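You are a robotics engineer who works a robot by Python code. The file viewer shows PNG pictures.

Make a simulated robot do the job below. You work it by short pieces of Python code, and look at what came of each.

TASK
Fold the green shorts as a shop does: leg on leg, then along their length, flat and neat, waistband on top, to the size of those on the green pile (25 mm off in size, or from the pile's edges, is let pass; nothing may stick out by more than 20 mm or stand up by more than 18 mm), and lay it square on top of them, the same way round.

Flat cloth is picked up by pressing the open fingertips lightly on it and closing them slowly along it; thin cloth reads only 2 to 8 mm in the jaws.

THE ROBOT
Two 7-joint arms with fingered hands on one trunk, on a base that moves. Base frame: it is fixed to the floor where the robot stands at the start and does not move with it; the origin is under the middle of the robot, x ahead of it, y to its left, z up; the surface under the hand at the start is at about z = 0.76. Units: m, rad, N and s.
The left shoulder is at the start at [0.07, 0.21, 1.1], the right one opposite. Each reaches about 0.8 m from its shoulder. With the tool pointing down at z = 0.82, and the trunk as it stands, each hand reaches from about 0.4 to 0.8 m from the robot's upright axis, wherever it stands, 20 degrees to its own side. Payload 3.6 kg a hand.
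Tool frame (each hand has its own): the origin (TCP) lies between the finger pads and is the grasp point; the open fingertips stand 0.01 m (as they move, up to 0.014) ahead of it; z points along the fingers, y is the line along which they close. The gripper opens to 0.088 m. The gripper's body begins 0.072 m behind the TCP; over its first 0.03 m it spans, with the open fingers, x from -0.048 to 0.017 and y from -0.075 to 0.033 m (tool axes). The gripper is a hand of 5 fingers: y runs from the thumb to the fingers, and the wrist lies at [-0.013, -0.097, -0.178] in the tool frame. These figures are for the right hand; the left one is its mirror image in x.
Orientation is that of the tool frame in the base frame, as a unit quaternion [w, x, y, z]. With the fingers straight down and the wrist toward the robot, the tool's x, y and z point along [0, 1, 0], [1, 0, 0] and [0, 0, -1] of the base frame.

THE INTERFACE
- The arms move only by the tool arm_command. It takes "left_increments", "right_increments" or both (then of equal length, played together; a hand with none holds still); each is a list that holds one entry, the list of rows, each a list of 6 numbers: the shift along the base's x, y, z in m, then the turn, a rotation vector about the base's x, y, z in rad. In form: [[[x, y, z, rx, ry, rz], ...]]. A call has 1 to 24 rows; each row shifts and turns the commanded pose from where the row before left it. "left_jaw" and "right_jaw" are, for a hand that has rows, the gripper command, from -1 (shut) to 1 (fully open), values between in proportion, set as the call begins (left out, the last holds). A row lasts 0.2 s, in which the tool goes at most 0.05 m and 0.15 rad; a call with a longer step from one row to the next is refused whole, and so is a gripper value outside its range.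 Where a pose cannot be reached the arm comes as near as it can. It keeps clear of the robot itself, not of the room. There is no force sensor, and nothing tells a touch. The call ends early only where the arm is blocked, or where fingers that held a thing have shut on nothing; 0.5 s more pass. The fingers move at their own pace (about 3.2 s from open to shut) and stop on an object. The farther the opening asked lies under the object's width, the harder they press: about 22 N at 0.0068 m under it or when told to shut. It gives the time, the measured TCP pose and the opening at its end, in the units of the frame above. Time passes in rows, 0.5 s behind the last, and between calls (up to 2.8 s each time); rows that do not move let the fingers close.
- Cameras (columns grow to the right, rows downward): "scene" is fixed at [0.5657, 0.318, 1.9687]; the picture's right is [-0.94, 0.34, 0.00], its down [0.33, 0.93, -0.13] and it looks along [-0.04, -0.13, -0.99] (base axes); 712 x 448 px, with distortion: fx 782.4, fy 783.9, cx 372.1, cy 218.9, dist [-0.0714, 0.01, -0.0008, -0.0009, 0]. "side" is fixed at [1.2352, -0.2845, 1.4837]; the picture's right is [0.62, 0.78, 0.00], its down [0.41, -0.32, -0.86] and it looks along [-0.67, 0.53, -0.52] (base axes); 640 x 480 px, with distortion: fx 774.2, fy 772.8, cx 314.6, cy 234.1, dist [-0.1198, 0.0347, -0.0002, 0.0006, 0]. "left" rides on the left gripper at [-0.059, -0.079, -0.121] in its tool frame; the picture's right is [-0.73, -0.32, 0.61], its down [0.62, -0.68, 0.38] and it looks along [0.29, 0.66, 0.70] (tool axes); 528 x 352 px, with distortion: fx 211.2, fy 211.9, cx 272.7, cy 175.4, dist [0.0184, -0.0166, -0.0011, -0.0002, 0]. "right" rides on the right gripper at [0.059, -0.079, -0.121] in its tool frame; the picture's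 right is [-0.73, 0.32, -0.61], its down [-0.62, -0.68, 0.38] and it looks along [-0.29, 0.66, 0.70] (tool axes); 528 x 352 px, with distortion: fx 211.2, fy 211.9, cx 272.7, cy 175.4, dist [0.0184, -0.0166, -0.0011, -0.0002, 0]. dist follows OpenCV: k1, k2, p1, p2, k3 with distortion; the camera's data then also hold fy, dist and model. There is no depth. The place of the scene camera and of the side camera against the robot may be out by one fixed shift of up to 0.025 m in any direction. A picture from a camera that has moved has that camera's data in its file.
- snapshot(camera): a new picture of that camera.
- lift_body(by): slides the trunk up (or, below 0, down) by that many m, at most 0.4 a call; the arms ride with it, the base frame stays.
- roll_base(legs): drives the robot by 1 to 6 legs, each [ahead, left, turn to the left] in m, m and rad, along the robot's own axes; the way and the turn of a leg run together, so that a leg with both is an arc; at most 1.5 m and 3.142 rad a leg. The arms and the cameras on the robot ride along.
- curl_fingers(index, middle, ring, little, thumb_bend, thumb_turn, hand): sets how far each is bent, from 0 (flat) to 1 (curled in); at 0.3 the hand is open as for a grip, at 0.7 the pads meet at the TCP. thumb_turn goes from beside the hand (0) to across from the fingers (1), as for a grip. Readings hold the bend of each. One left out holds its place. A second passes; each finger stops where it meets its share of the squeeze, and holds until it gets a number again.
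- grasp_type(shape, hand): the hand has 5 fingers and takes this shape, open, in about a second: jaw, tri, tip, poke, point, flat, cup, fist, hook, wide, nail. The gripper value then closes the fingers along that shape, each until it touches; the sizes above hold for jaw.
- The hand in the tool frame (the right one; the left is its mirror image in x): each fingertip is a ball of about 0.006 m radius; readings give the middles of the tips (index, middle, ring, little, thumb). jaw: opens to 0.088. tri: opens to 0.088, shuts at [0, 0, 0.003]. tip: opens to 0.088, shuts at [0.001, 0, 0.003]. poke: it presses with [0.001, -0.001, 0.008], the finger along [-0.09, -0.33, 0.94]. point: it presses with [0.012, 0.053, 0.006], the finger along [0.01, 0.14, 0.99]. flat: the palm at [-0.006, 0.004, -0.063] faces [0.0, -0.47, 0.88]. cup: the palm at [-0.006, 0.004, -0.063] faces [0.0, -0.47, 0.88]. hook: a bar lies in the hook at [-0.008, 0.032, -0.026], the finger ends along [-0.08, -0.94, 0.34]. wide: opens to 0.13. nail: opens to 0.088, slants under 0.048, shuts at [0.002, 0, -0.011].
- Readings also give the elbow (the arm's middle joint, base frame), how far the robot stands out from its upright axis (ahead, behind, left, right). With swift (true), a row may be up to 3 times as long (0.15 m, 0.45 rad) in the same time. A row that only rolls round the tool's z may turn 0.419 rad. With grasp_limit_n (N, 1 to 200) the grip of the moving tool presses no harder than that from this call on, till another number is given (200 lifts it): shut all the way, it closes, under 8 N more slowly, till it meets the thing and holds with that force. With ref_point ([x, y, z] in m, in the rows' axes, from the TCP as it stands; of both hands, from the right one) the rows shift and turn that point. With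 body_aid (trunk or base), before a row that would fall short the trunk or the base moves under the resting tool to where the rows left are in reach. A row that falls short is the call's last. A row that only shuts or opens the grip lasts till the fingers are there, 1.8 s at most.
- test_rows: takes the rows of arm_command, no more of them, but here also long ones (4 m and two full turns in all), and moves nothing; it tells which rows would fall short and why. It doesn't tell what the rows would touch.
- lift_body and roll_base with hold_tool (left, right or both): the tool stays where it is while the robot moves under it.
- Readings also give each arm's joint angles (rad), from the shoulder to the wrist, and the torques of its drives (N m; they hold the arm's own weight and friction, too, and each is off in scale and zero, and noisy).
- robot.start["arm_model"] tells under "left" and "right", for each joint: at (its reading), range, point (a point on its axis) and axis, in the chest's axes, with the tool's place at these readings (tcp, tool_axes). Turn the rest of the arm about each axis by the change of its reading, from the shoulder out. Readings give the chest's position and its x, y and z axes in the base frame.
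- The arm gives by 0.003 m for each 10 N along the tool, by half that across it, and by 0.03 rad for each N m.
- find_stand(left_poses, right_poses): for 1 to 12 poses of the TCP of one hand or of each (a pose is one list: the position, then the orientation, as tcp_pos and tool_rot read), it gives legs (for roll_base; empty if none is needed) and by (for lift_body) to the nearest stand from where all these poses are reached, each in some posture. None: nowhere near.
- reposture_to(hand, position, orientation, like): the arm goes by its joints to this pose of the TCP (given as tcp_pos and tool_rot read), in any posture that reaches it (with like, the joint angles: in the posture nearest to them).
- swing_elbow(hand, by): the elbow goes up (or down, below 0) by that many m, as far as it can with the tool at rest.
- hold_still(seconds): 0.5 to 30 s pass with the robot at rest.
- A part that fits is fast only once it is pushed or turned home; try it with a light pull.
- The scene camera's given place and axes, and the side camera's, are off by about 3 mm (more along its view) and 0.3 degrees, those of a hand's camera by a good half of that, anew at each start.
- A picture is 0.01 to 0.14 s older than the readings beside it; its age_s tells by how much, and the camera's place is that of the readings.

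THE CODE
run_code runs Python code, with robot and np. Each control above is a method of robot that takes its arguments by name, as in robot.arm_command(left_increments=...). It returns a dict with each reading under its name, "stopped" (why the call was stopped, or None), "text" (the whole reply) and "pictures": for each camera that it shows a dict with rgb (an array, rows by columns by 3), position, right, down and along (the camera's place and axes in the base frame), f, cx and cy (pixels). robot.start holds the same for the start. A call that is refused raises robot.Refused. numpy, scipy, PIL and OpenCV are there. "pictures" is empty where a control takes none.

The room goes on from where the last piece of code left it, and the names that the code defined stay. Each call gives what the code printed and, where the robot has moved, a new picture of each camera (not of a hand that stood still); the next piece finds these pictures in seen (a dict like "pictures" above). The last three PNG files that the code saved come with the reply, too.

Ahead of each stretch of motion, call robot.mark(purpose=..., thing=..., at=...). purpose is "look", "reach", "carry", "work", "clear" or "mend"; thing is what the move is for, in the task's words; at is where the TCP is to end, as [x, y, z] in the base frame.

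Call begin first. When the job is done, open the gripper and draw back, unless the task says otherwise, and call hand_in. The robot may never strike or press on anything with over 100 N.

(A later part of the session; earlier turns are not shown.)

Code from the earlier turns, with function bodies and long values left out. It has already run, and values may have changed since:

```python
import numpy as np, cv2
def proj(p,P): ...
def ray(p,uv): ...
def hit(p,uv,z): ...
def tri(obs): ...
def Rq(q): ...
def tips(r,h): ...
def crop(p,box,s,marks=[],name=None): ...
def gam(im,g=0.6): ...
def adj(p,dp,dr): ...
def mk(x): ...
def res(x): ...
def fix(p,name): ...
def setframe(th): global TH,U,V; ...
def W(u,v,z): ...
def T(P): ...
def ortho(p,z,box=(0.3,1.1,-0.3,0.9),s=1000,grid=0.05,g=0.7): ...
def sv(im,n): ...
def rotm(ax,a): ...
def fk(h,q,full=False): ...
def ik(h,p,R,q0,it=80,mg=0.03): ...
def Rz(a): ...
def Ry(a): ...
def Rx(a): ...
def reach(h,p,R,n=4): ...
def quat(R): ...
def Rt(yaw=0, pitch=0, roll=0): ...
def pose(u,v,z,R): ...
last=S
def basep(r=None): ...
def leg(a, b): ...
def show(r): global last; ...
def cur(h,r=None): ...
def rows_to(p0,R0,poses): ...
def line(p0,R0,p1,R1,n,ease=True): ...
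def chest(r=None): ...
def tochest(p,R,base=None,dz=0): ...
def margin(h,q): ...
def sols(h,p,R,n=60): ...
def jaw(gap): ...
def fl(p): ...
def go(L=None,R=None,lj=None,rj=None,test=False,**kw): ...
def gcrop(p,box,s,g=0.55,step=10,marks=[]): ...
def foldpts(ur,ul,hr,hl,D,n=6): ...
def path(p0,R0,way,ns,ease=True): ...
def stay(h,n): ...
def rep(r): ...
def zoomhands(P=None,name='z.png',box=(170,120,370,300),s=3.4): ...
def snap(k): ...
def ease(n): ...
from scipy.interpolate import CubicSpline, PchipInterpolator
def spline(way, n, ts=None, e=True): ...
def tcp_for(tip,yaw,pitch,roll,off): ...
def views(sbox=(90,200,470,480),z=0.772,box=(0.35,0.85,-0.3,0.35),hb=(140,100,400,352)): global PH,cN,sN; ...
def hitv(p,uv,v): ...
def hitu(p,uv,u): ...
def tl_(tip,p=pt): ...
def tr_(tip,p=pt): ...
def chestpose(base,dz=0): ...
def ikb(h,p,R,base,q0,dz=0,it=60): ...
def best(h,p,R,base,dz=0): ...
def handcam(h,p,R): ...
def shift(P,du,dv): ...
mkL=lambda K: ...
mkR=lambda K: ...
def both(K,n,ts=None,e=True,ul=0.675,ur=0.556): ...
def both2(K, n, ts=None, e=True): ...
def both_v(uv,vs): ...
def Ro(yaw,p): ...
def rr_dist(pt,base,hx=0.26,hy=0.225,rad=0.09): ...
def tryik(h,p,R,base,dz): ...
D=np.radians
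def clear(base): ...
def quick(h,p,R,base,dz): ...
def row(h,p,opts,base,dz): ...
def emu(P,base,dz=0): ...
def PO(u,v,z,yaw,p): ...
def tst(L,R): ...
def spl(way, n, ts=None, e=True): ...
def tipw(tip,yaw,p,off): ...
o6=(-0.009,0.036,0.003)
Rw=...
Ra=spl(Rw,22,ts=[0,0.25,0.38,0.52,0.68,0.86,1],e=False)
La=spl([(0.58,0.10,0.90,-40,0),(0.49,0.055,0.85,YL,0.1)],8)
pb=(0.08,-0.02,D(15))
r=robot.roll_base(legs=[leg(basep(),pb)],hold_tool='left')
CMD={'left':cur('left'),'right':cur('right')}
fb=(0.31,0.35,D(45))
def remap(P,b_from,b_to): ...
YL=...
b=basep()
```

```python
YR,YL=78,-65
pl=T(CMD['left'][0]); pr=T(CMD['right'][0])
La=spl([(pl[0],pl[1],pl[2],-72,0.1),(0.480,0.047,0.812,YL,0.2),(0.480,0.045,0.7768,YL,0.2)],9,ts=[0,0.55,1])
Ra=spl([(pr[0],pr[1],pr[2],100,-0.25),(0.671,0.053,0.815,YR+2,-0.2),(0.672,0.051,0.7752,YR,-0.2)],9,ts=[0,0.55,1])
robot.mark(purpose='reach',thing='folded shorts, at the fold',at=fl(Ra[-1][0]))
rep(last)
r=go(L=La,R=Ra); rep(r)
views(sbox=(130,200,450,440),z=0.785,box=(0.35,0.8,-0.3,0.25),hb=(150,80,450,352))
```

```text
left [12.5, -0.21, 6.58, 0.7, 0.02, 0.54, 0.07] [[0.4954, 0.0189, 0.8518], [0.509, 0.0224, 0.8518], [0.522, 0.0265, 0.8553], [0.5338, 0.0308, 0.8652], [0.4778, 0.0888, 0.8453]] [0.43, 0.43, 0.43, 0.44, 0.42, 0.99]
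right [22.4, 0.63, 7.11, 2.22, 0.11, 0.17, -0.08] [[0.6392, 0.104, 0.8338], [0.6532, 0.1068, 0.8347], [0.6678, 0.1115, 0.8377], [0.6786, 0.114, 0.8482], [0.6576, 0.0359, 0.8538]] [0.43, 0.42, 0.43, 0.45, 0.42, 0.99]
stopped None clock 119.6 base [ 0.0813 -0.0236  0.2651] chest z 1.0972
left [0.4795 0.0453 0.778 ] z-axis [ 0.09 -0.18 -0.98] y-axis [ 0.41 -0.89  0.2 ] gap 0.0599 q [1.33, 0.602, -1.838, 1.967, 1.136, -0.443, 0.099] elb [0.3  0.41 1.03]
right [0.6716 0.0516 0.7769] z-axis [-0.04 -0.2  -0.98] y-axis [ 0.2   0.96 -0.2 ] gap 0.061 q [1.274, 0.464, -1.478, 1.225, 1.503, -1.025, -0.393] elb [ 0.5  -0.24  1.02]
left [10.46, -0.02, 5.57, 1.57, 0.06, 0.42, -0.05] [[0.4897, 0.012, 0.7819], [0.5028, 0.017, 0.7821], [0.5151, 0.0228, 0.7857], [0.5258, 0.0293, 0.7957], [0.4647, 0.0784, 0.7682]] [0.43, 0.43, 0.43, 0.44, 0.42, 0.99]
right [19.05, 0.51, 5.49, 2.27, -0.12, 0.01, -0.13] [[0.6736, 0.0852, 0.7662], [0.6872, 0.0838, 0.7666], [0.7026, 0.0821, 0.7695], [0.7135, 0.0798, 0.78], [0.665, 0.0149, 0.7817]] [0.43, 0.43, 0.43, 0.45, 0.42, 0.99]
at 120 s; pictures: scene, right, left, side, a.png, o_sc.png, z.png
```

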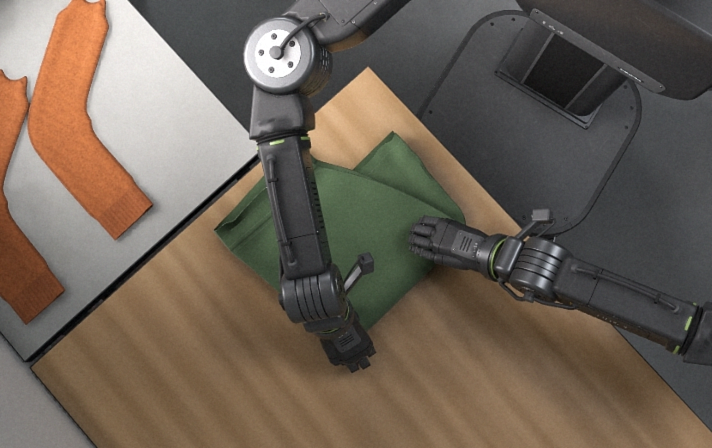

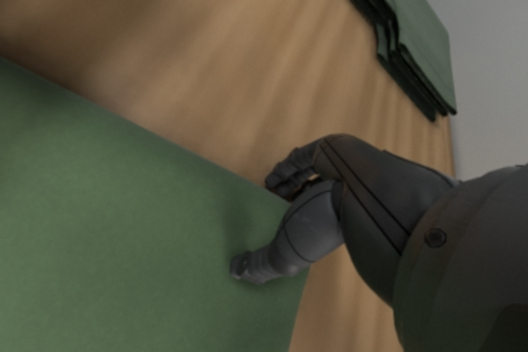

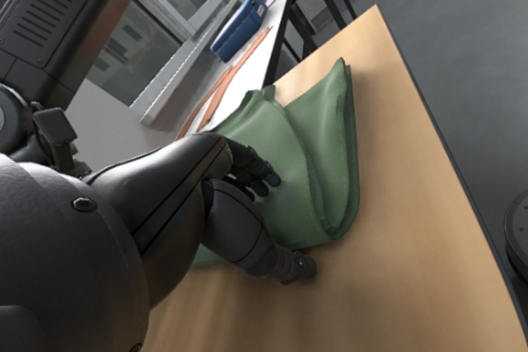

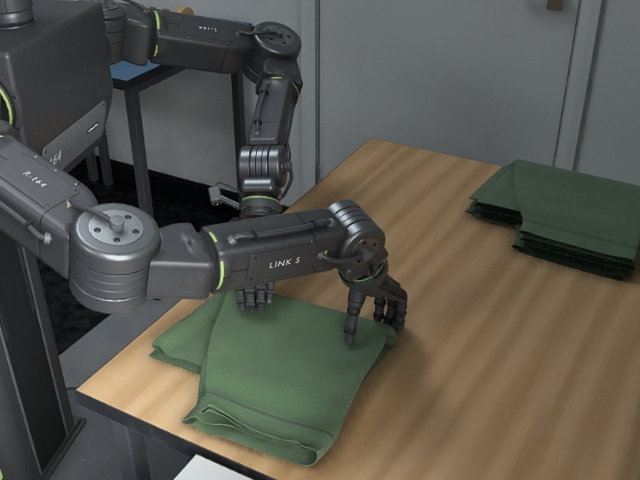

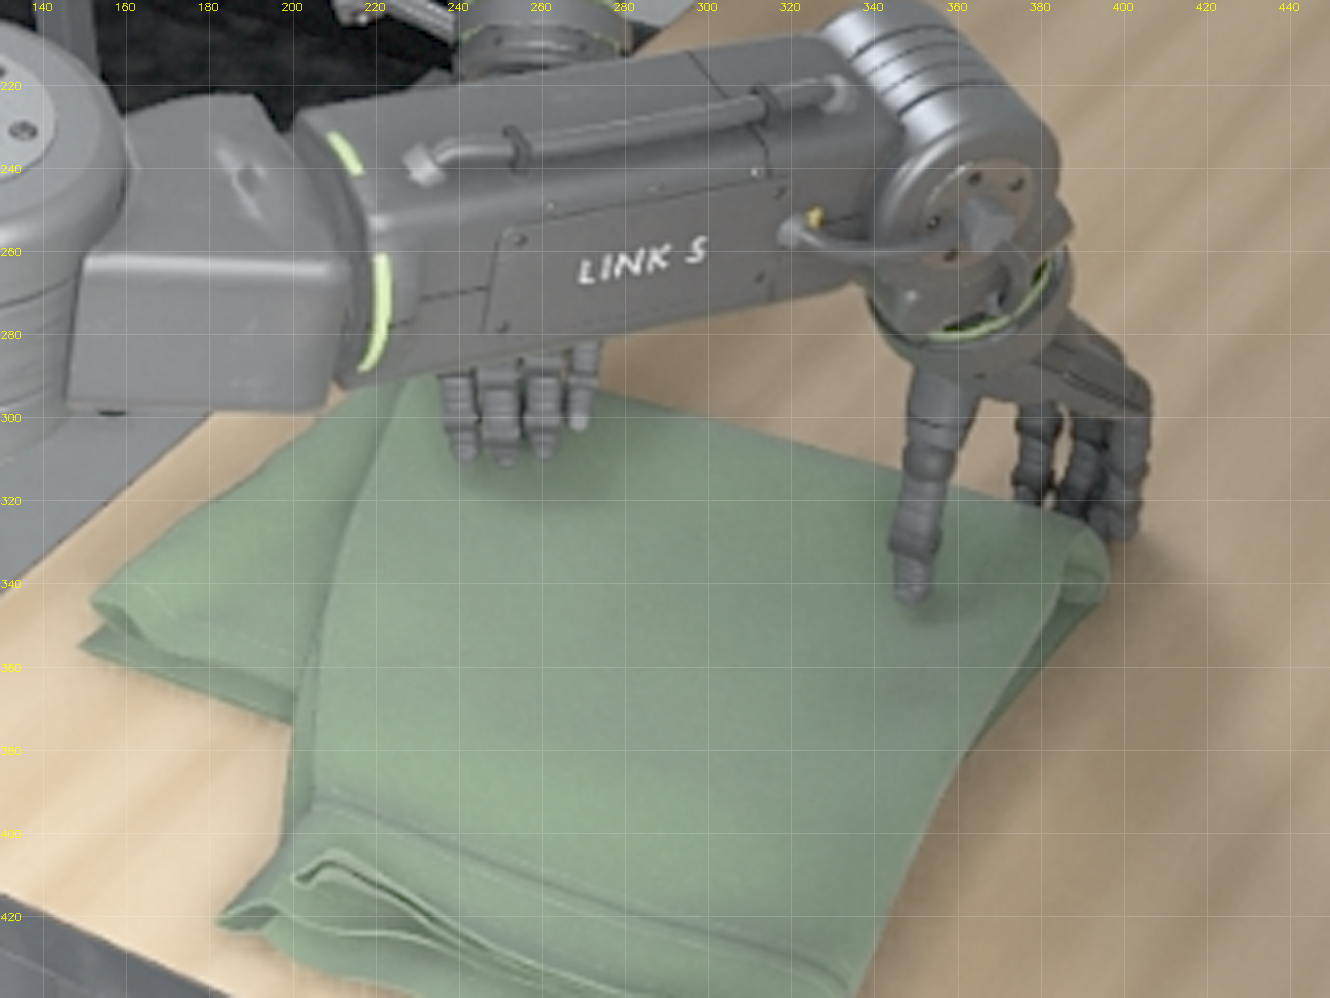

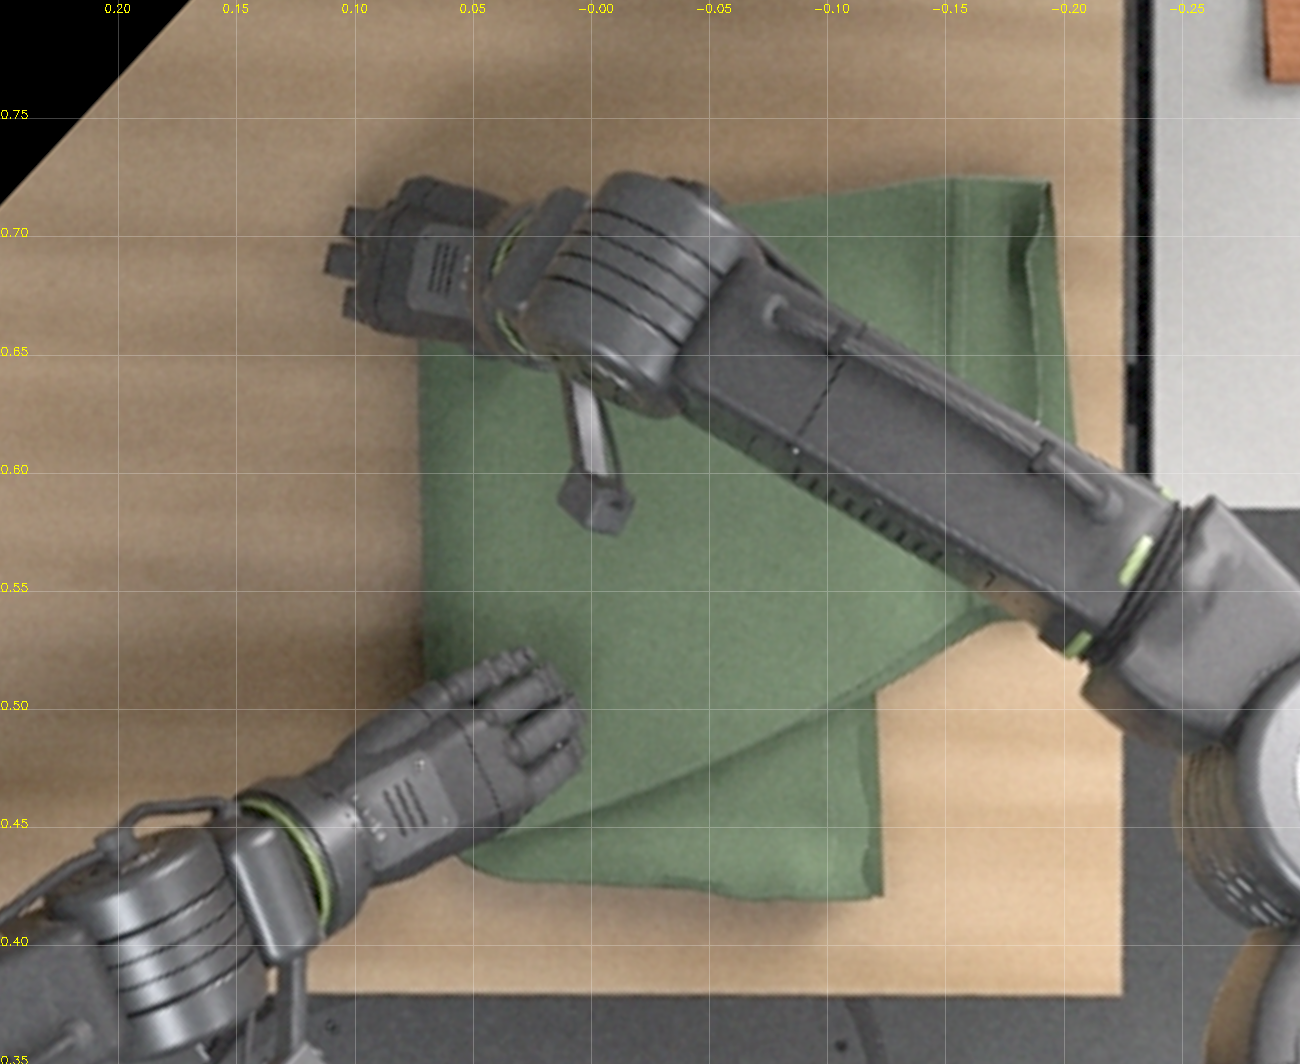

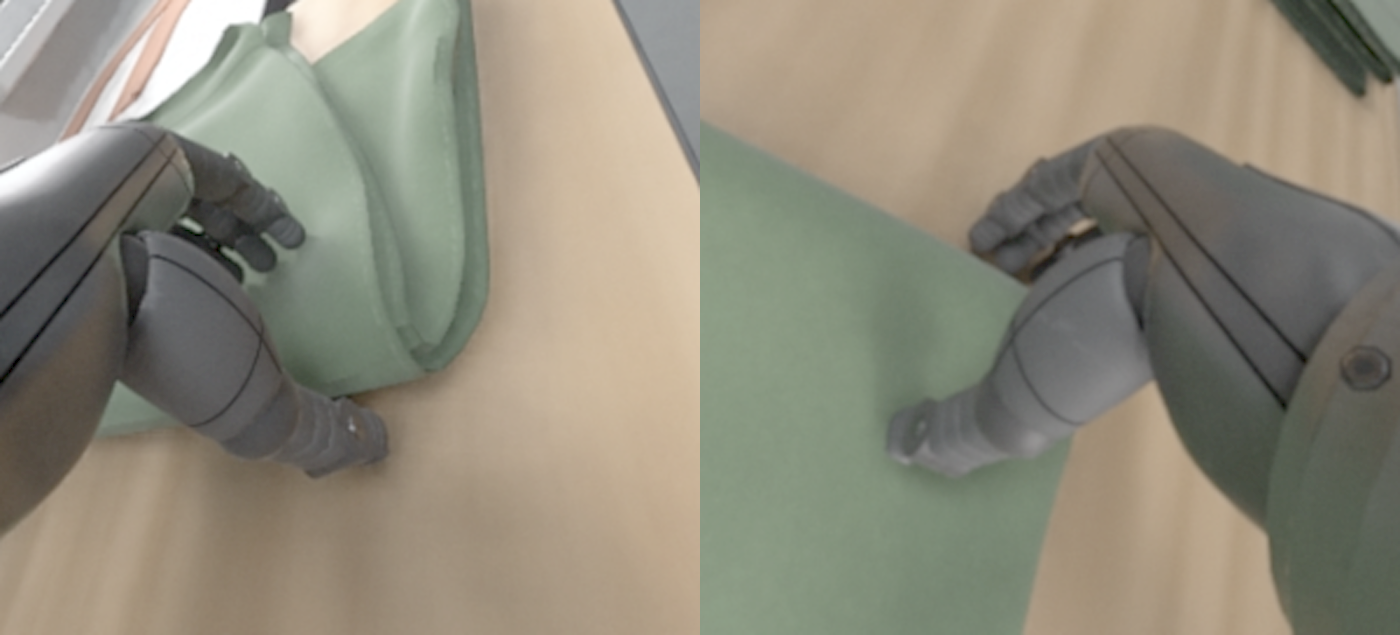

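```python
print(CMD)
print(basep())
```

```text
{'left': (array([0.42345758, 0.23045321, 0.7768    ]), array([[ 0.66653247,  0.73061611,  0.14810322],
       [ 0.745476  , -0.6532462 , -0.13241956],
       [ 0.        ,  0.19866933, -0.98006658]])), 'right': (array([0.59756791, 0.31160487, 0.7752    ]), array([[-0.98095516, -0.1903626 ,  0.03858841],
       [-0.19423435,  0.96140136, -0.1948857 ],
       [ 0.        , -0.19866933, -0.98006658]]))}
[ 0.08126497 -0.02362403  0.26508361]
at 120 s; pictures: none, as the robot has not moved
```

```python
show(last); rep(last)
views(sbox=(20,220,400,480),z=0.782)
```

```text
stopped None clock 119.6 base [ 0.0813 -0.0236  0.2651] chest z 1.0972
left [0.4795 0.0453 0.778 ] z-axis [ 0.09 -0.18 -0.98] y-axis [ 0.41 -0.89  0.2 ] gap 0.0599 q [1.33, 0.602, -1.838, 1.967, 1.136, -0.443, 0.099] elb [0.3  0.41 1.03]
right [0.6716 0.0516 0.7769] z-axis [-0.04 -0.2  -0.98] y-axis [ 0.2   0.96 -0.2 ] gap 0.061 q [1.274, 0.464, -1.478, 1.225, 1.503, -1.025, -0.393] elb [ 0.5  -0.24  1.02]
left [10.46, -0.02, 5.57, 1.57, 0.06, 0.42, -0.05] [[0.4897, 0.012, 0.7819], [0.5028, 0.017, 0.7821], [0.5151, 0.0228, 0.7857], [0.5258, 0.0293, 0.7957], [0.4647, 0.0784, 0.7682]] [0.43, 0.43, 0.43, 0.44, 0.42, 0.99]
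right [19.05, 0.51, 5.49, 2.27, -0.12, 0.01, -0.13] [[0.6736, 0.0852, 0.7662], [0.6872, 0.0838, 0.7666], [0.7026, 0.0821, 0.7695], [0.7135, 0.0798, 0.78], [0.665, 0.0149, 0.7817]] [0.43, 0.43, 0.43, 0.45, 0.42, 0.99]
at 120 s; pictures: a.png, o_sc.png, z.png
```

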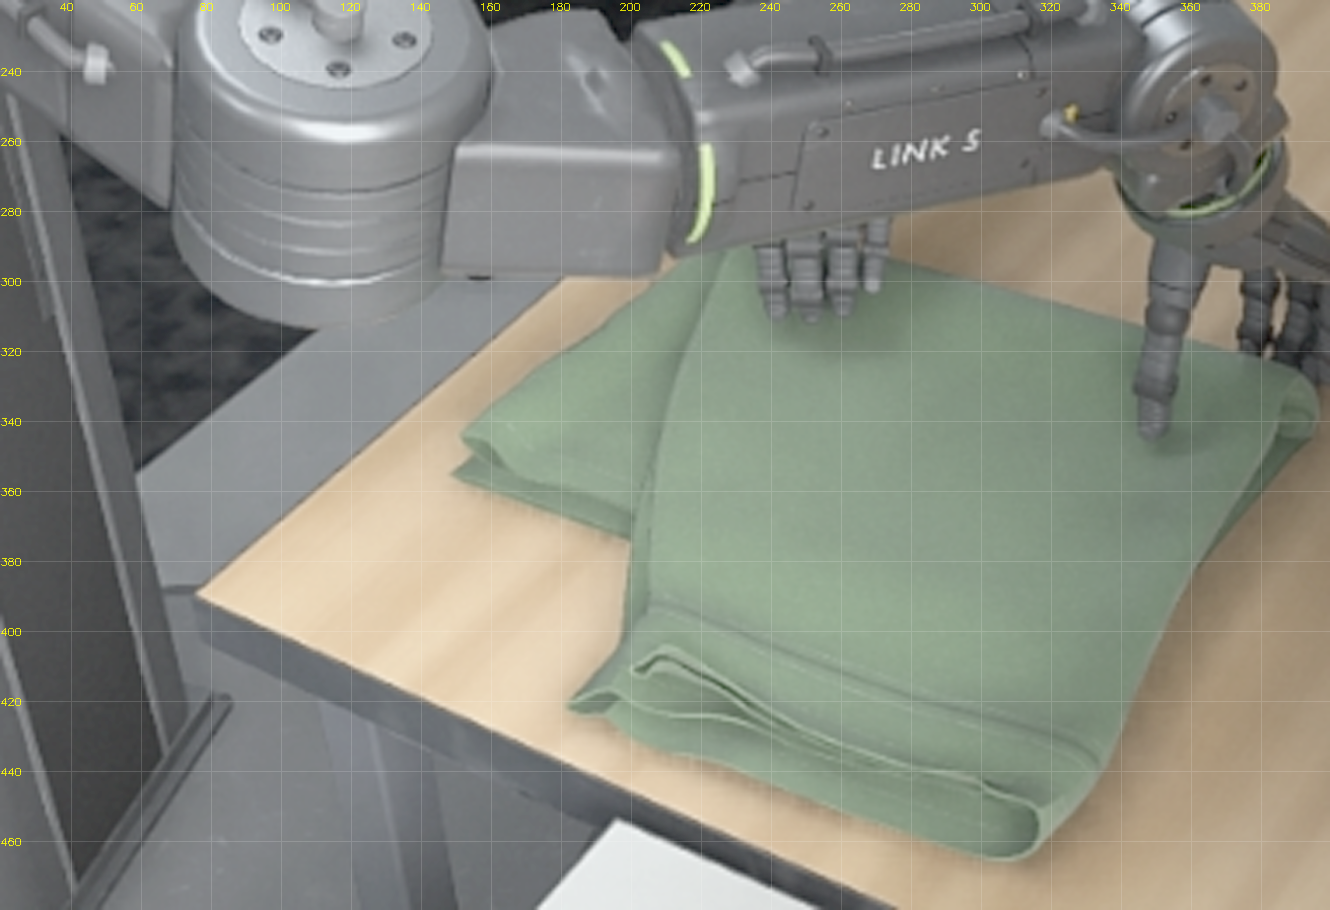

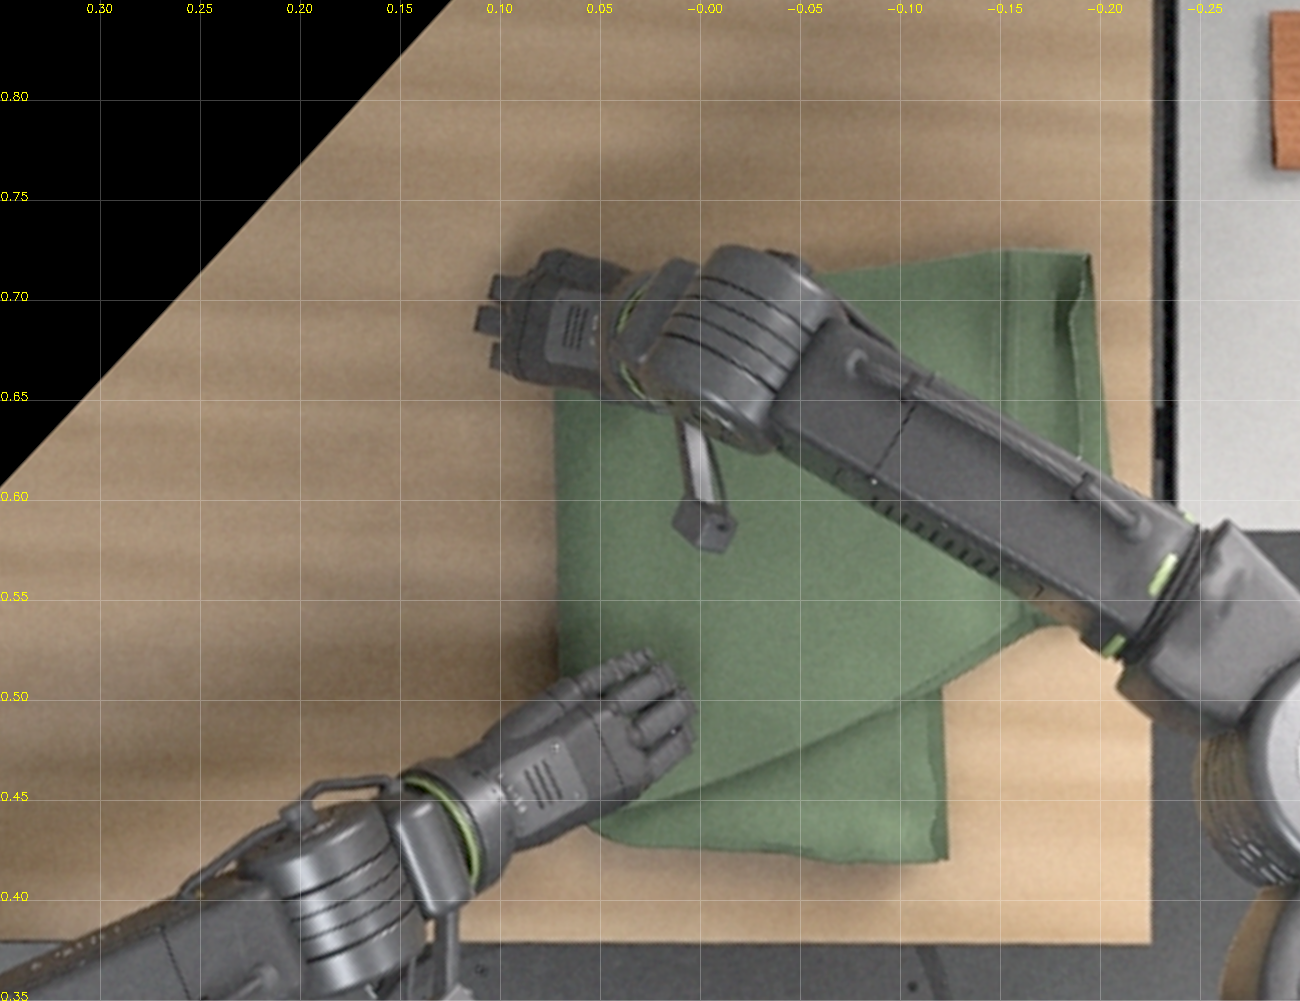

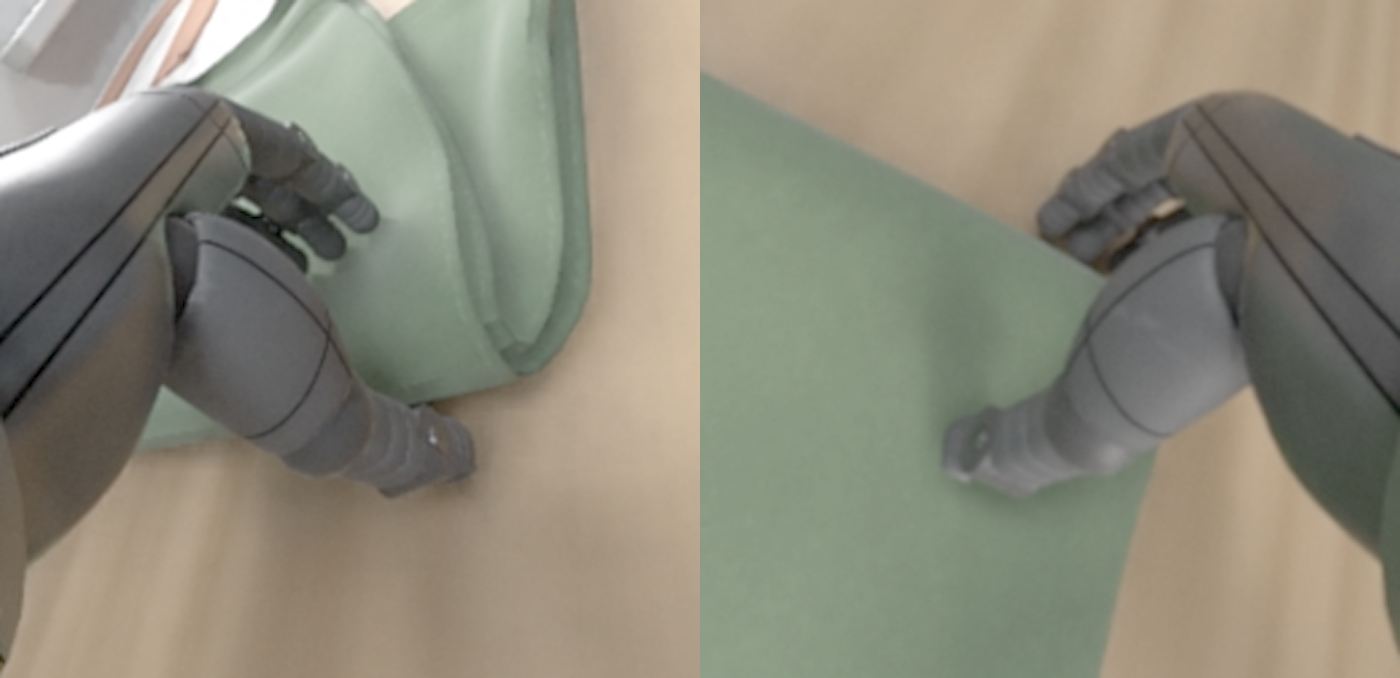

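```python
n=9
L=[];R=[]
for i in range(1,n+1):
    s=min(1,i/8); gap=max(0.06-0.0275*0.2*i,0.014); off=gap/2+0.006
    pl=0.2+0.3*s; pr=0.2+0.25*s
    zl=0.7670+off*np.sin(pl)+0.003*np.cos(pl); zr=0.7652+off*np.sin(pr)+0.003*np.cos(pr)
    L.append(PO(0.480+0.008*s,0.045-0.018*s,zl,-65,pl)); R.append(PO(0.672-0.004*s,0.051-0.019*s,zr,78,-pr))
    print(i,round(gap,4),round(zl,4),round(zr,4))
L+= [L[-1]]*2; R+=[R[-1]]*2
print(tst(L,R))
```

```text
1 0.0545 0.7777 0.7757
2 0.049 0.7782 0.776
3 0.0435 0.7784 0.7761
4 0.038 0.7784 0.776
5 0.0325 0.7782 0.7758
6 0.027 0.7778 0.7753
7 0.0215 0.7772 0.7748
8 0.016 0.7763 0.774
9 0.014 0.7759 0.7736
every row is in reach
at 120 s; pictures: scene, side
```

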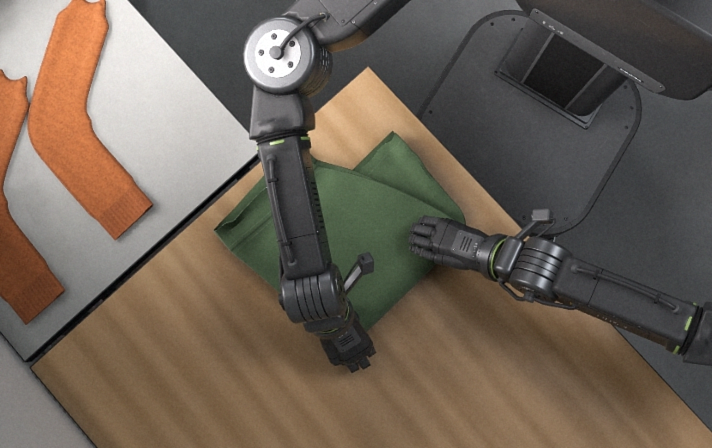

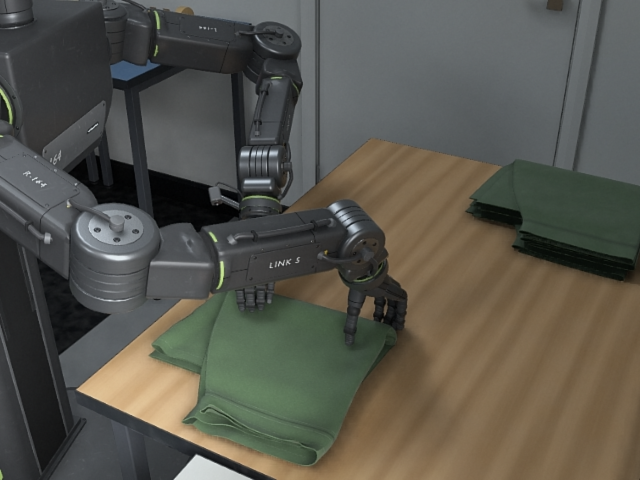

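```python
robot.mark(purpose='reach',thing='folded green shorts (pinch the fold edge with both hands)',at=[float(x) for x in R[-1][0]])
r=go(L,R,lj=-1,rj=-1); rep(r)
views(sbox=(120,200,440,480),z=0.782)
```

```text
stopped None clock 122.4 base [ 0.0812 -0.0237  0.2651] chest z 1.0967
left [0.4881 0.0274 0.7793] z-axis [ 0.2  -0.44 -0.88] y-axis [ 0.37 -0.8   0.48] gap 0.006 q [1.251, 0.632, -1.883, 1.908, 1.175, -0.059, -0.045] elb [0.29 0.42 1.01]
right [0.6676 0.0325 0.7749] z-axis [-0.09 -0.43 -0.9 ] y-axis [ 0.19  0.88 -0.44] gap 0.0 q [1.354, 0.365, -1.587, 1.112, 1.496, -1.215, -0.356] elb [ 0.5  -0.21  1.03]
left [8.71, 0.79, 2.15, 0.99, 0.06, -0.63, 0.01] [[0.486, 0.0216, 0.7781], [0.4993, 0.0268, 0.7779], [0.5118, 0.0333, 0.779], [0.5313, 0.0207, 0.804], [0.4836, 0.0401, 0.7695]] [0.69, 0.7, 0.7, 0.46, 0.6, 1.0]
right [22.32, 1.15, 5.26, 1.33, -0.5, -0.02, -0.11] [[0.6623, 0.0349, 0.7701], [0.6777, 0.0295, 0.7713], [0.6906, 0.0268, 0.7752], [0.7102, 0.0601, 0.7688], [0.6647, 0.0162, 0.7793]] [0.69, 0.71, 0.72, 0.46, 0.66, 1.0]
at 124 s; pictures: scene, right, left, side, a.png, o_sc.png, z.png
```

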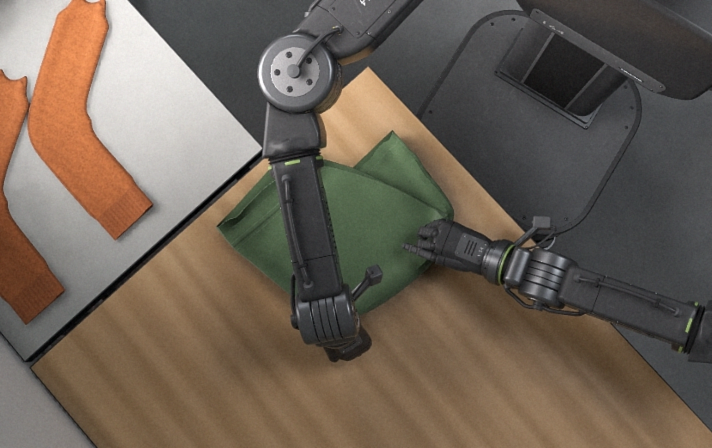

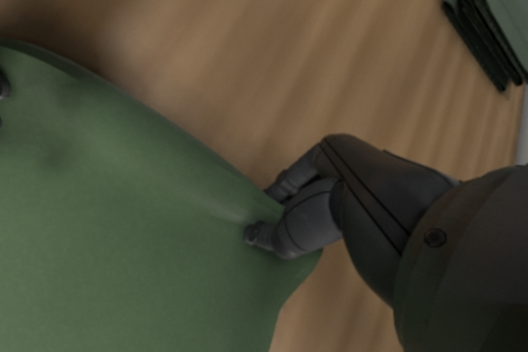

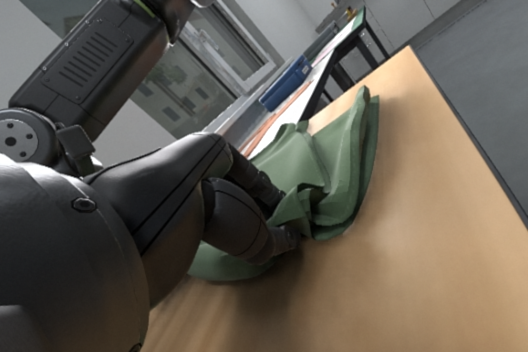

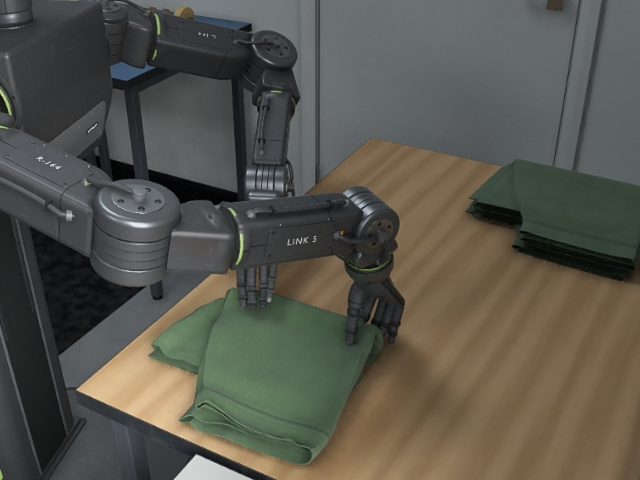

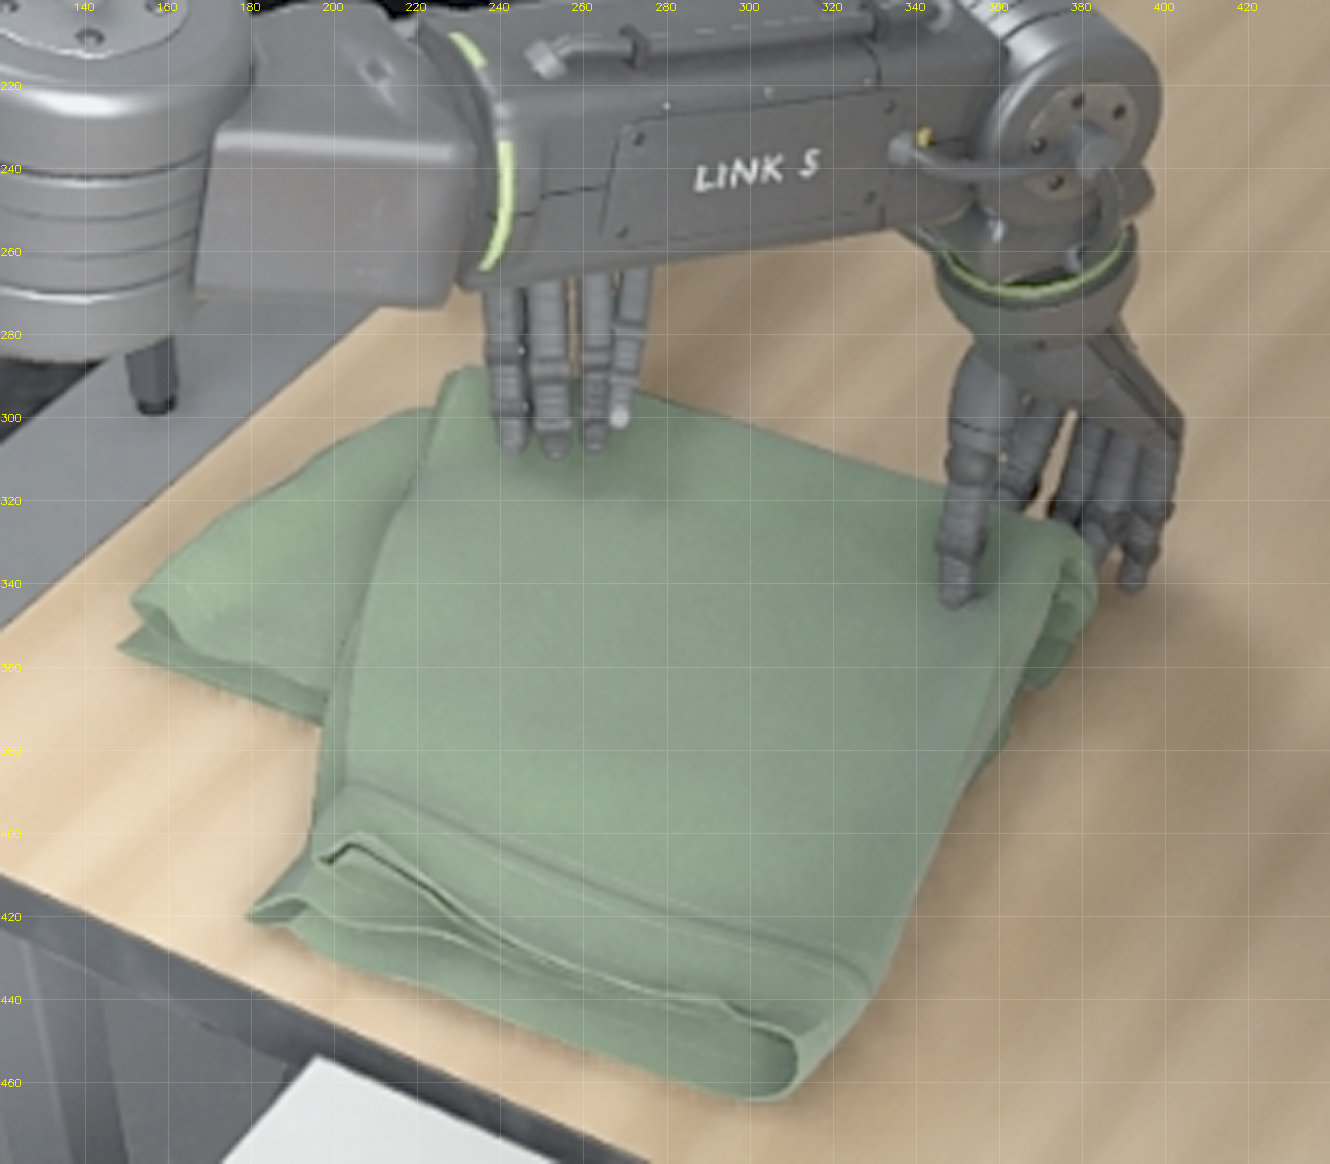

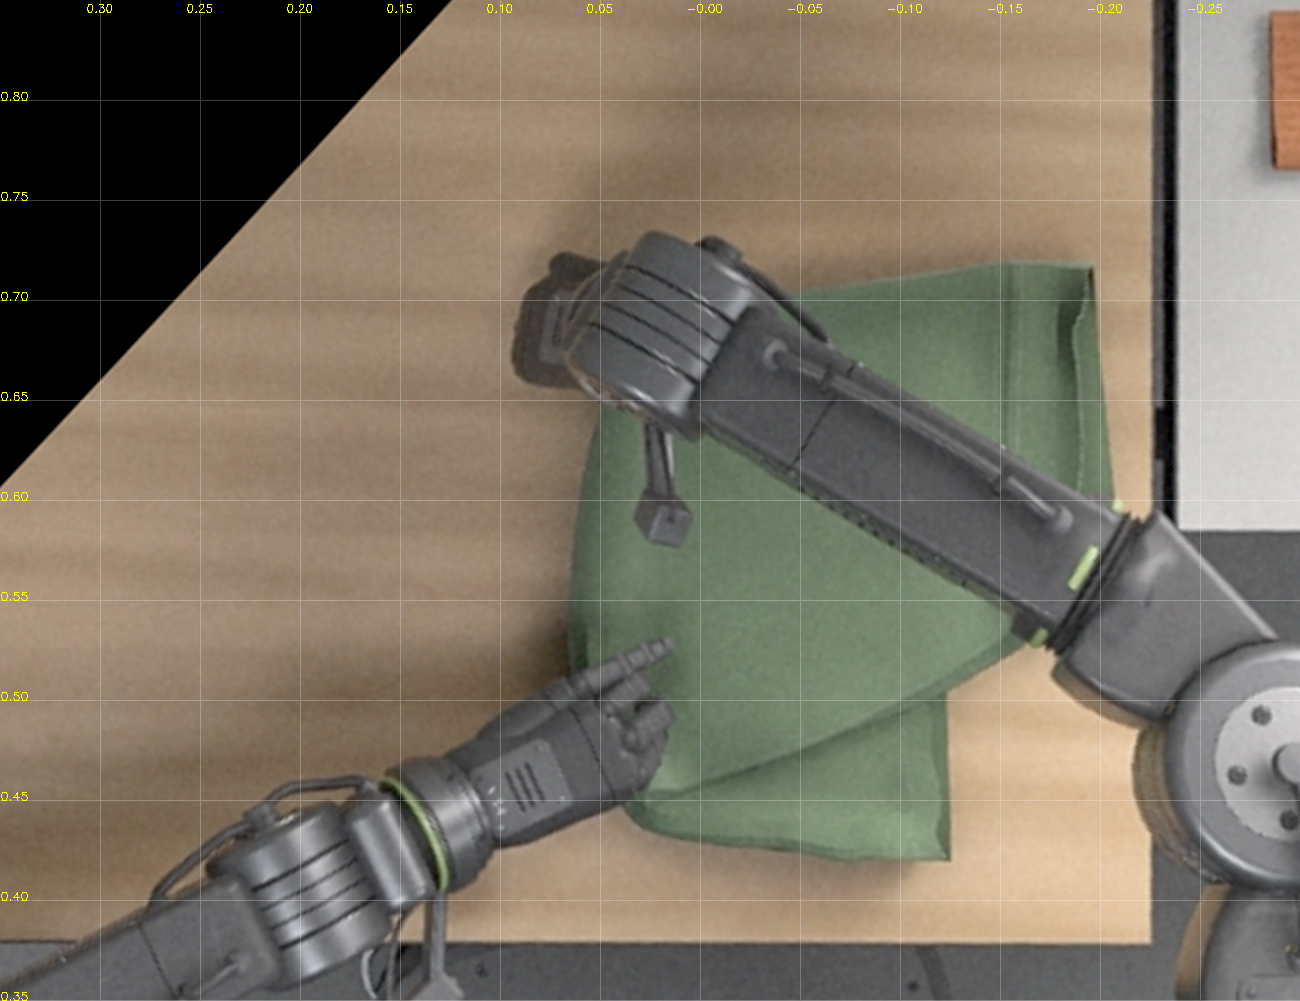

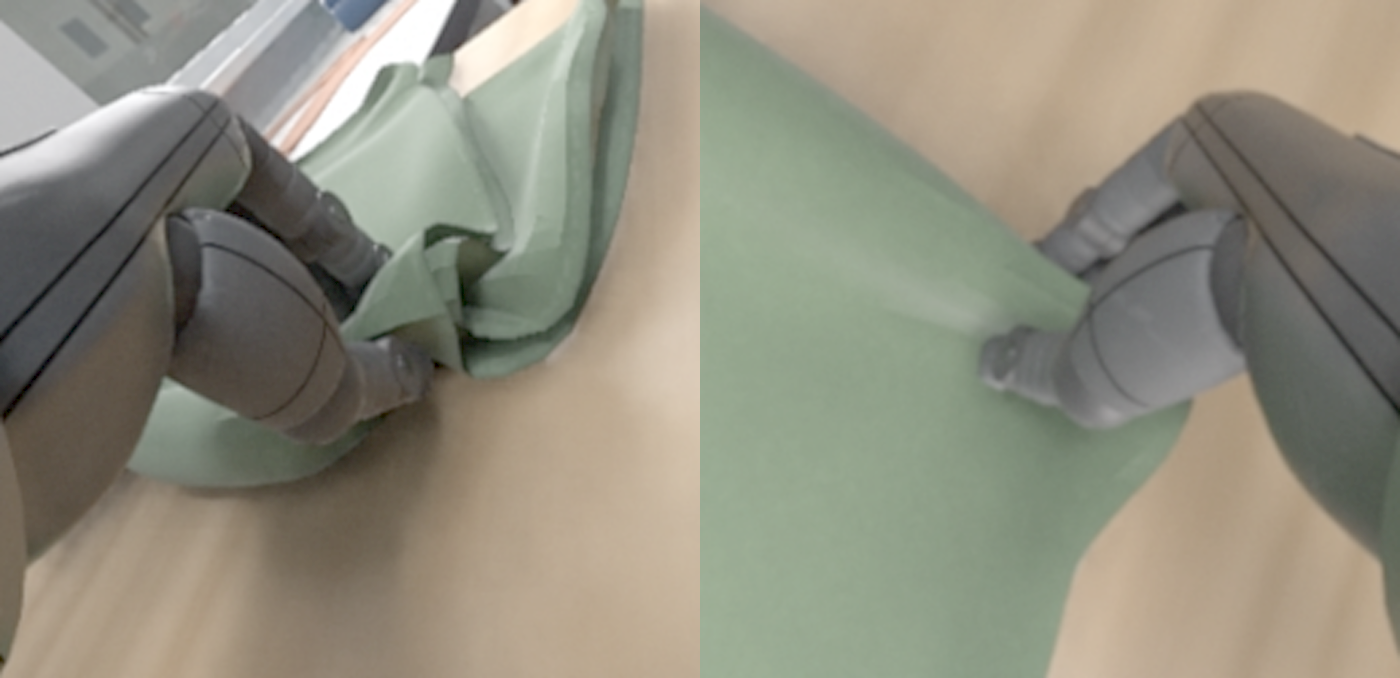

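```python
L=spl([(0.488,0.027,0.7759,-65,0.5),(0.486,0.027,0.835,-65,0.5)],5)
R=spl([(0.668,0.032,0.7736,78,-0.45),(0.671,0.031,0.835,78,-0.45)],5)
robot.mark(purpose='carry',thing='folded green shorts (lift by the fold)',at=[float(x) for x in R[-1][0]])
r=go(L,R); rep(r)
views(sbox=(120,200,440,480),z=0.79,hb=(100,60,440,352))
```

```text
stopped None clock 125.1 base [ 0.0812 -0.0237  0.2651] chest z 1.0957
left [0.4871 0.0273 0.8351] z-axis [ 0.2  -0.43 -0.88] y-axis [ 0.37 -0.8   0.48] gap 0.0 q [1.311, 0.688, -1.778, 2.032, 1.182, -0.192, 0.03] elb [0.28 0.43 1.02]
right [0.6697 0.031  0.8342] z-axis [-0.09 -0.43 -0.9 ] y-axis [ 0.18  0.88 -0.44] gap 0.0 q [1.527, 0.396, -1.689, 1.182, 1.646, -1.243, -0.328] elb [ 0.51 -0.22  1.08]
left [10.26, 0.42, 4.96, 4.07, 0.45, 0.42, 0.19] [[0.4831, 0.0234, 0.8332], [0.498, 0.0279, 0.8314], [0.5088, 0.0357, 0.8346], [0.5296, 0.0197, 0.8603], [0.4832, 0.0396, 0.8255]] [0.7, 0.71, 0.71, 0.46, 0.62, 1.0]
right [26.43, 1.08, 7.1, -1.45, -1.17, 0.45, -0.24] [[0.6657, 0.0334, 0.8291], [0.6774, 0.0281, 0.831], [0.693, 0.0252, 0.833], [0.713, 0.0551, 0.8283], [0.6658, 0.0189, 0.8375]] [0.7, 0.71, 0.71, 0.46, 0.65, 1.0]
at 125 s; pictures: scene, right, left, side, a.png, o_sc.png, z.png
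```

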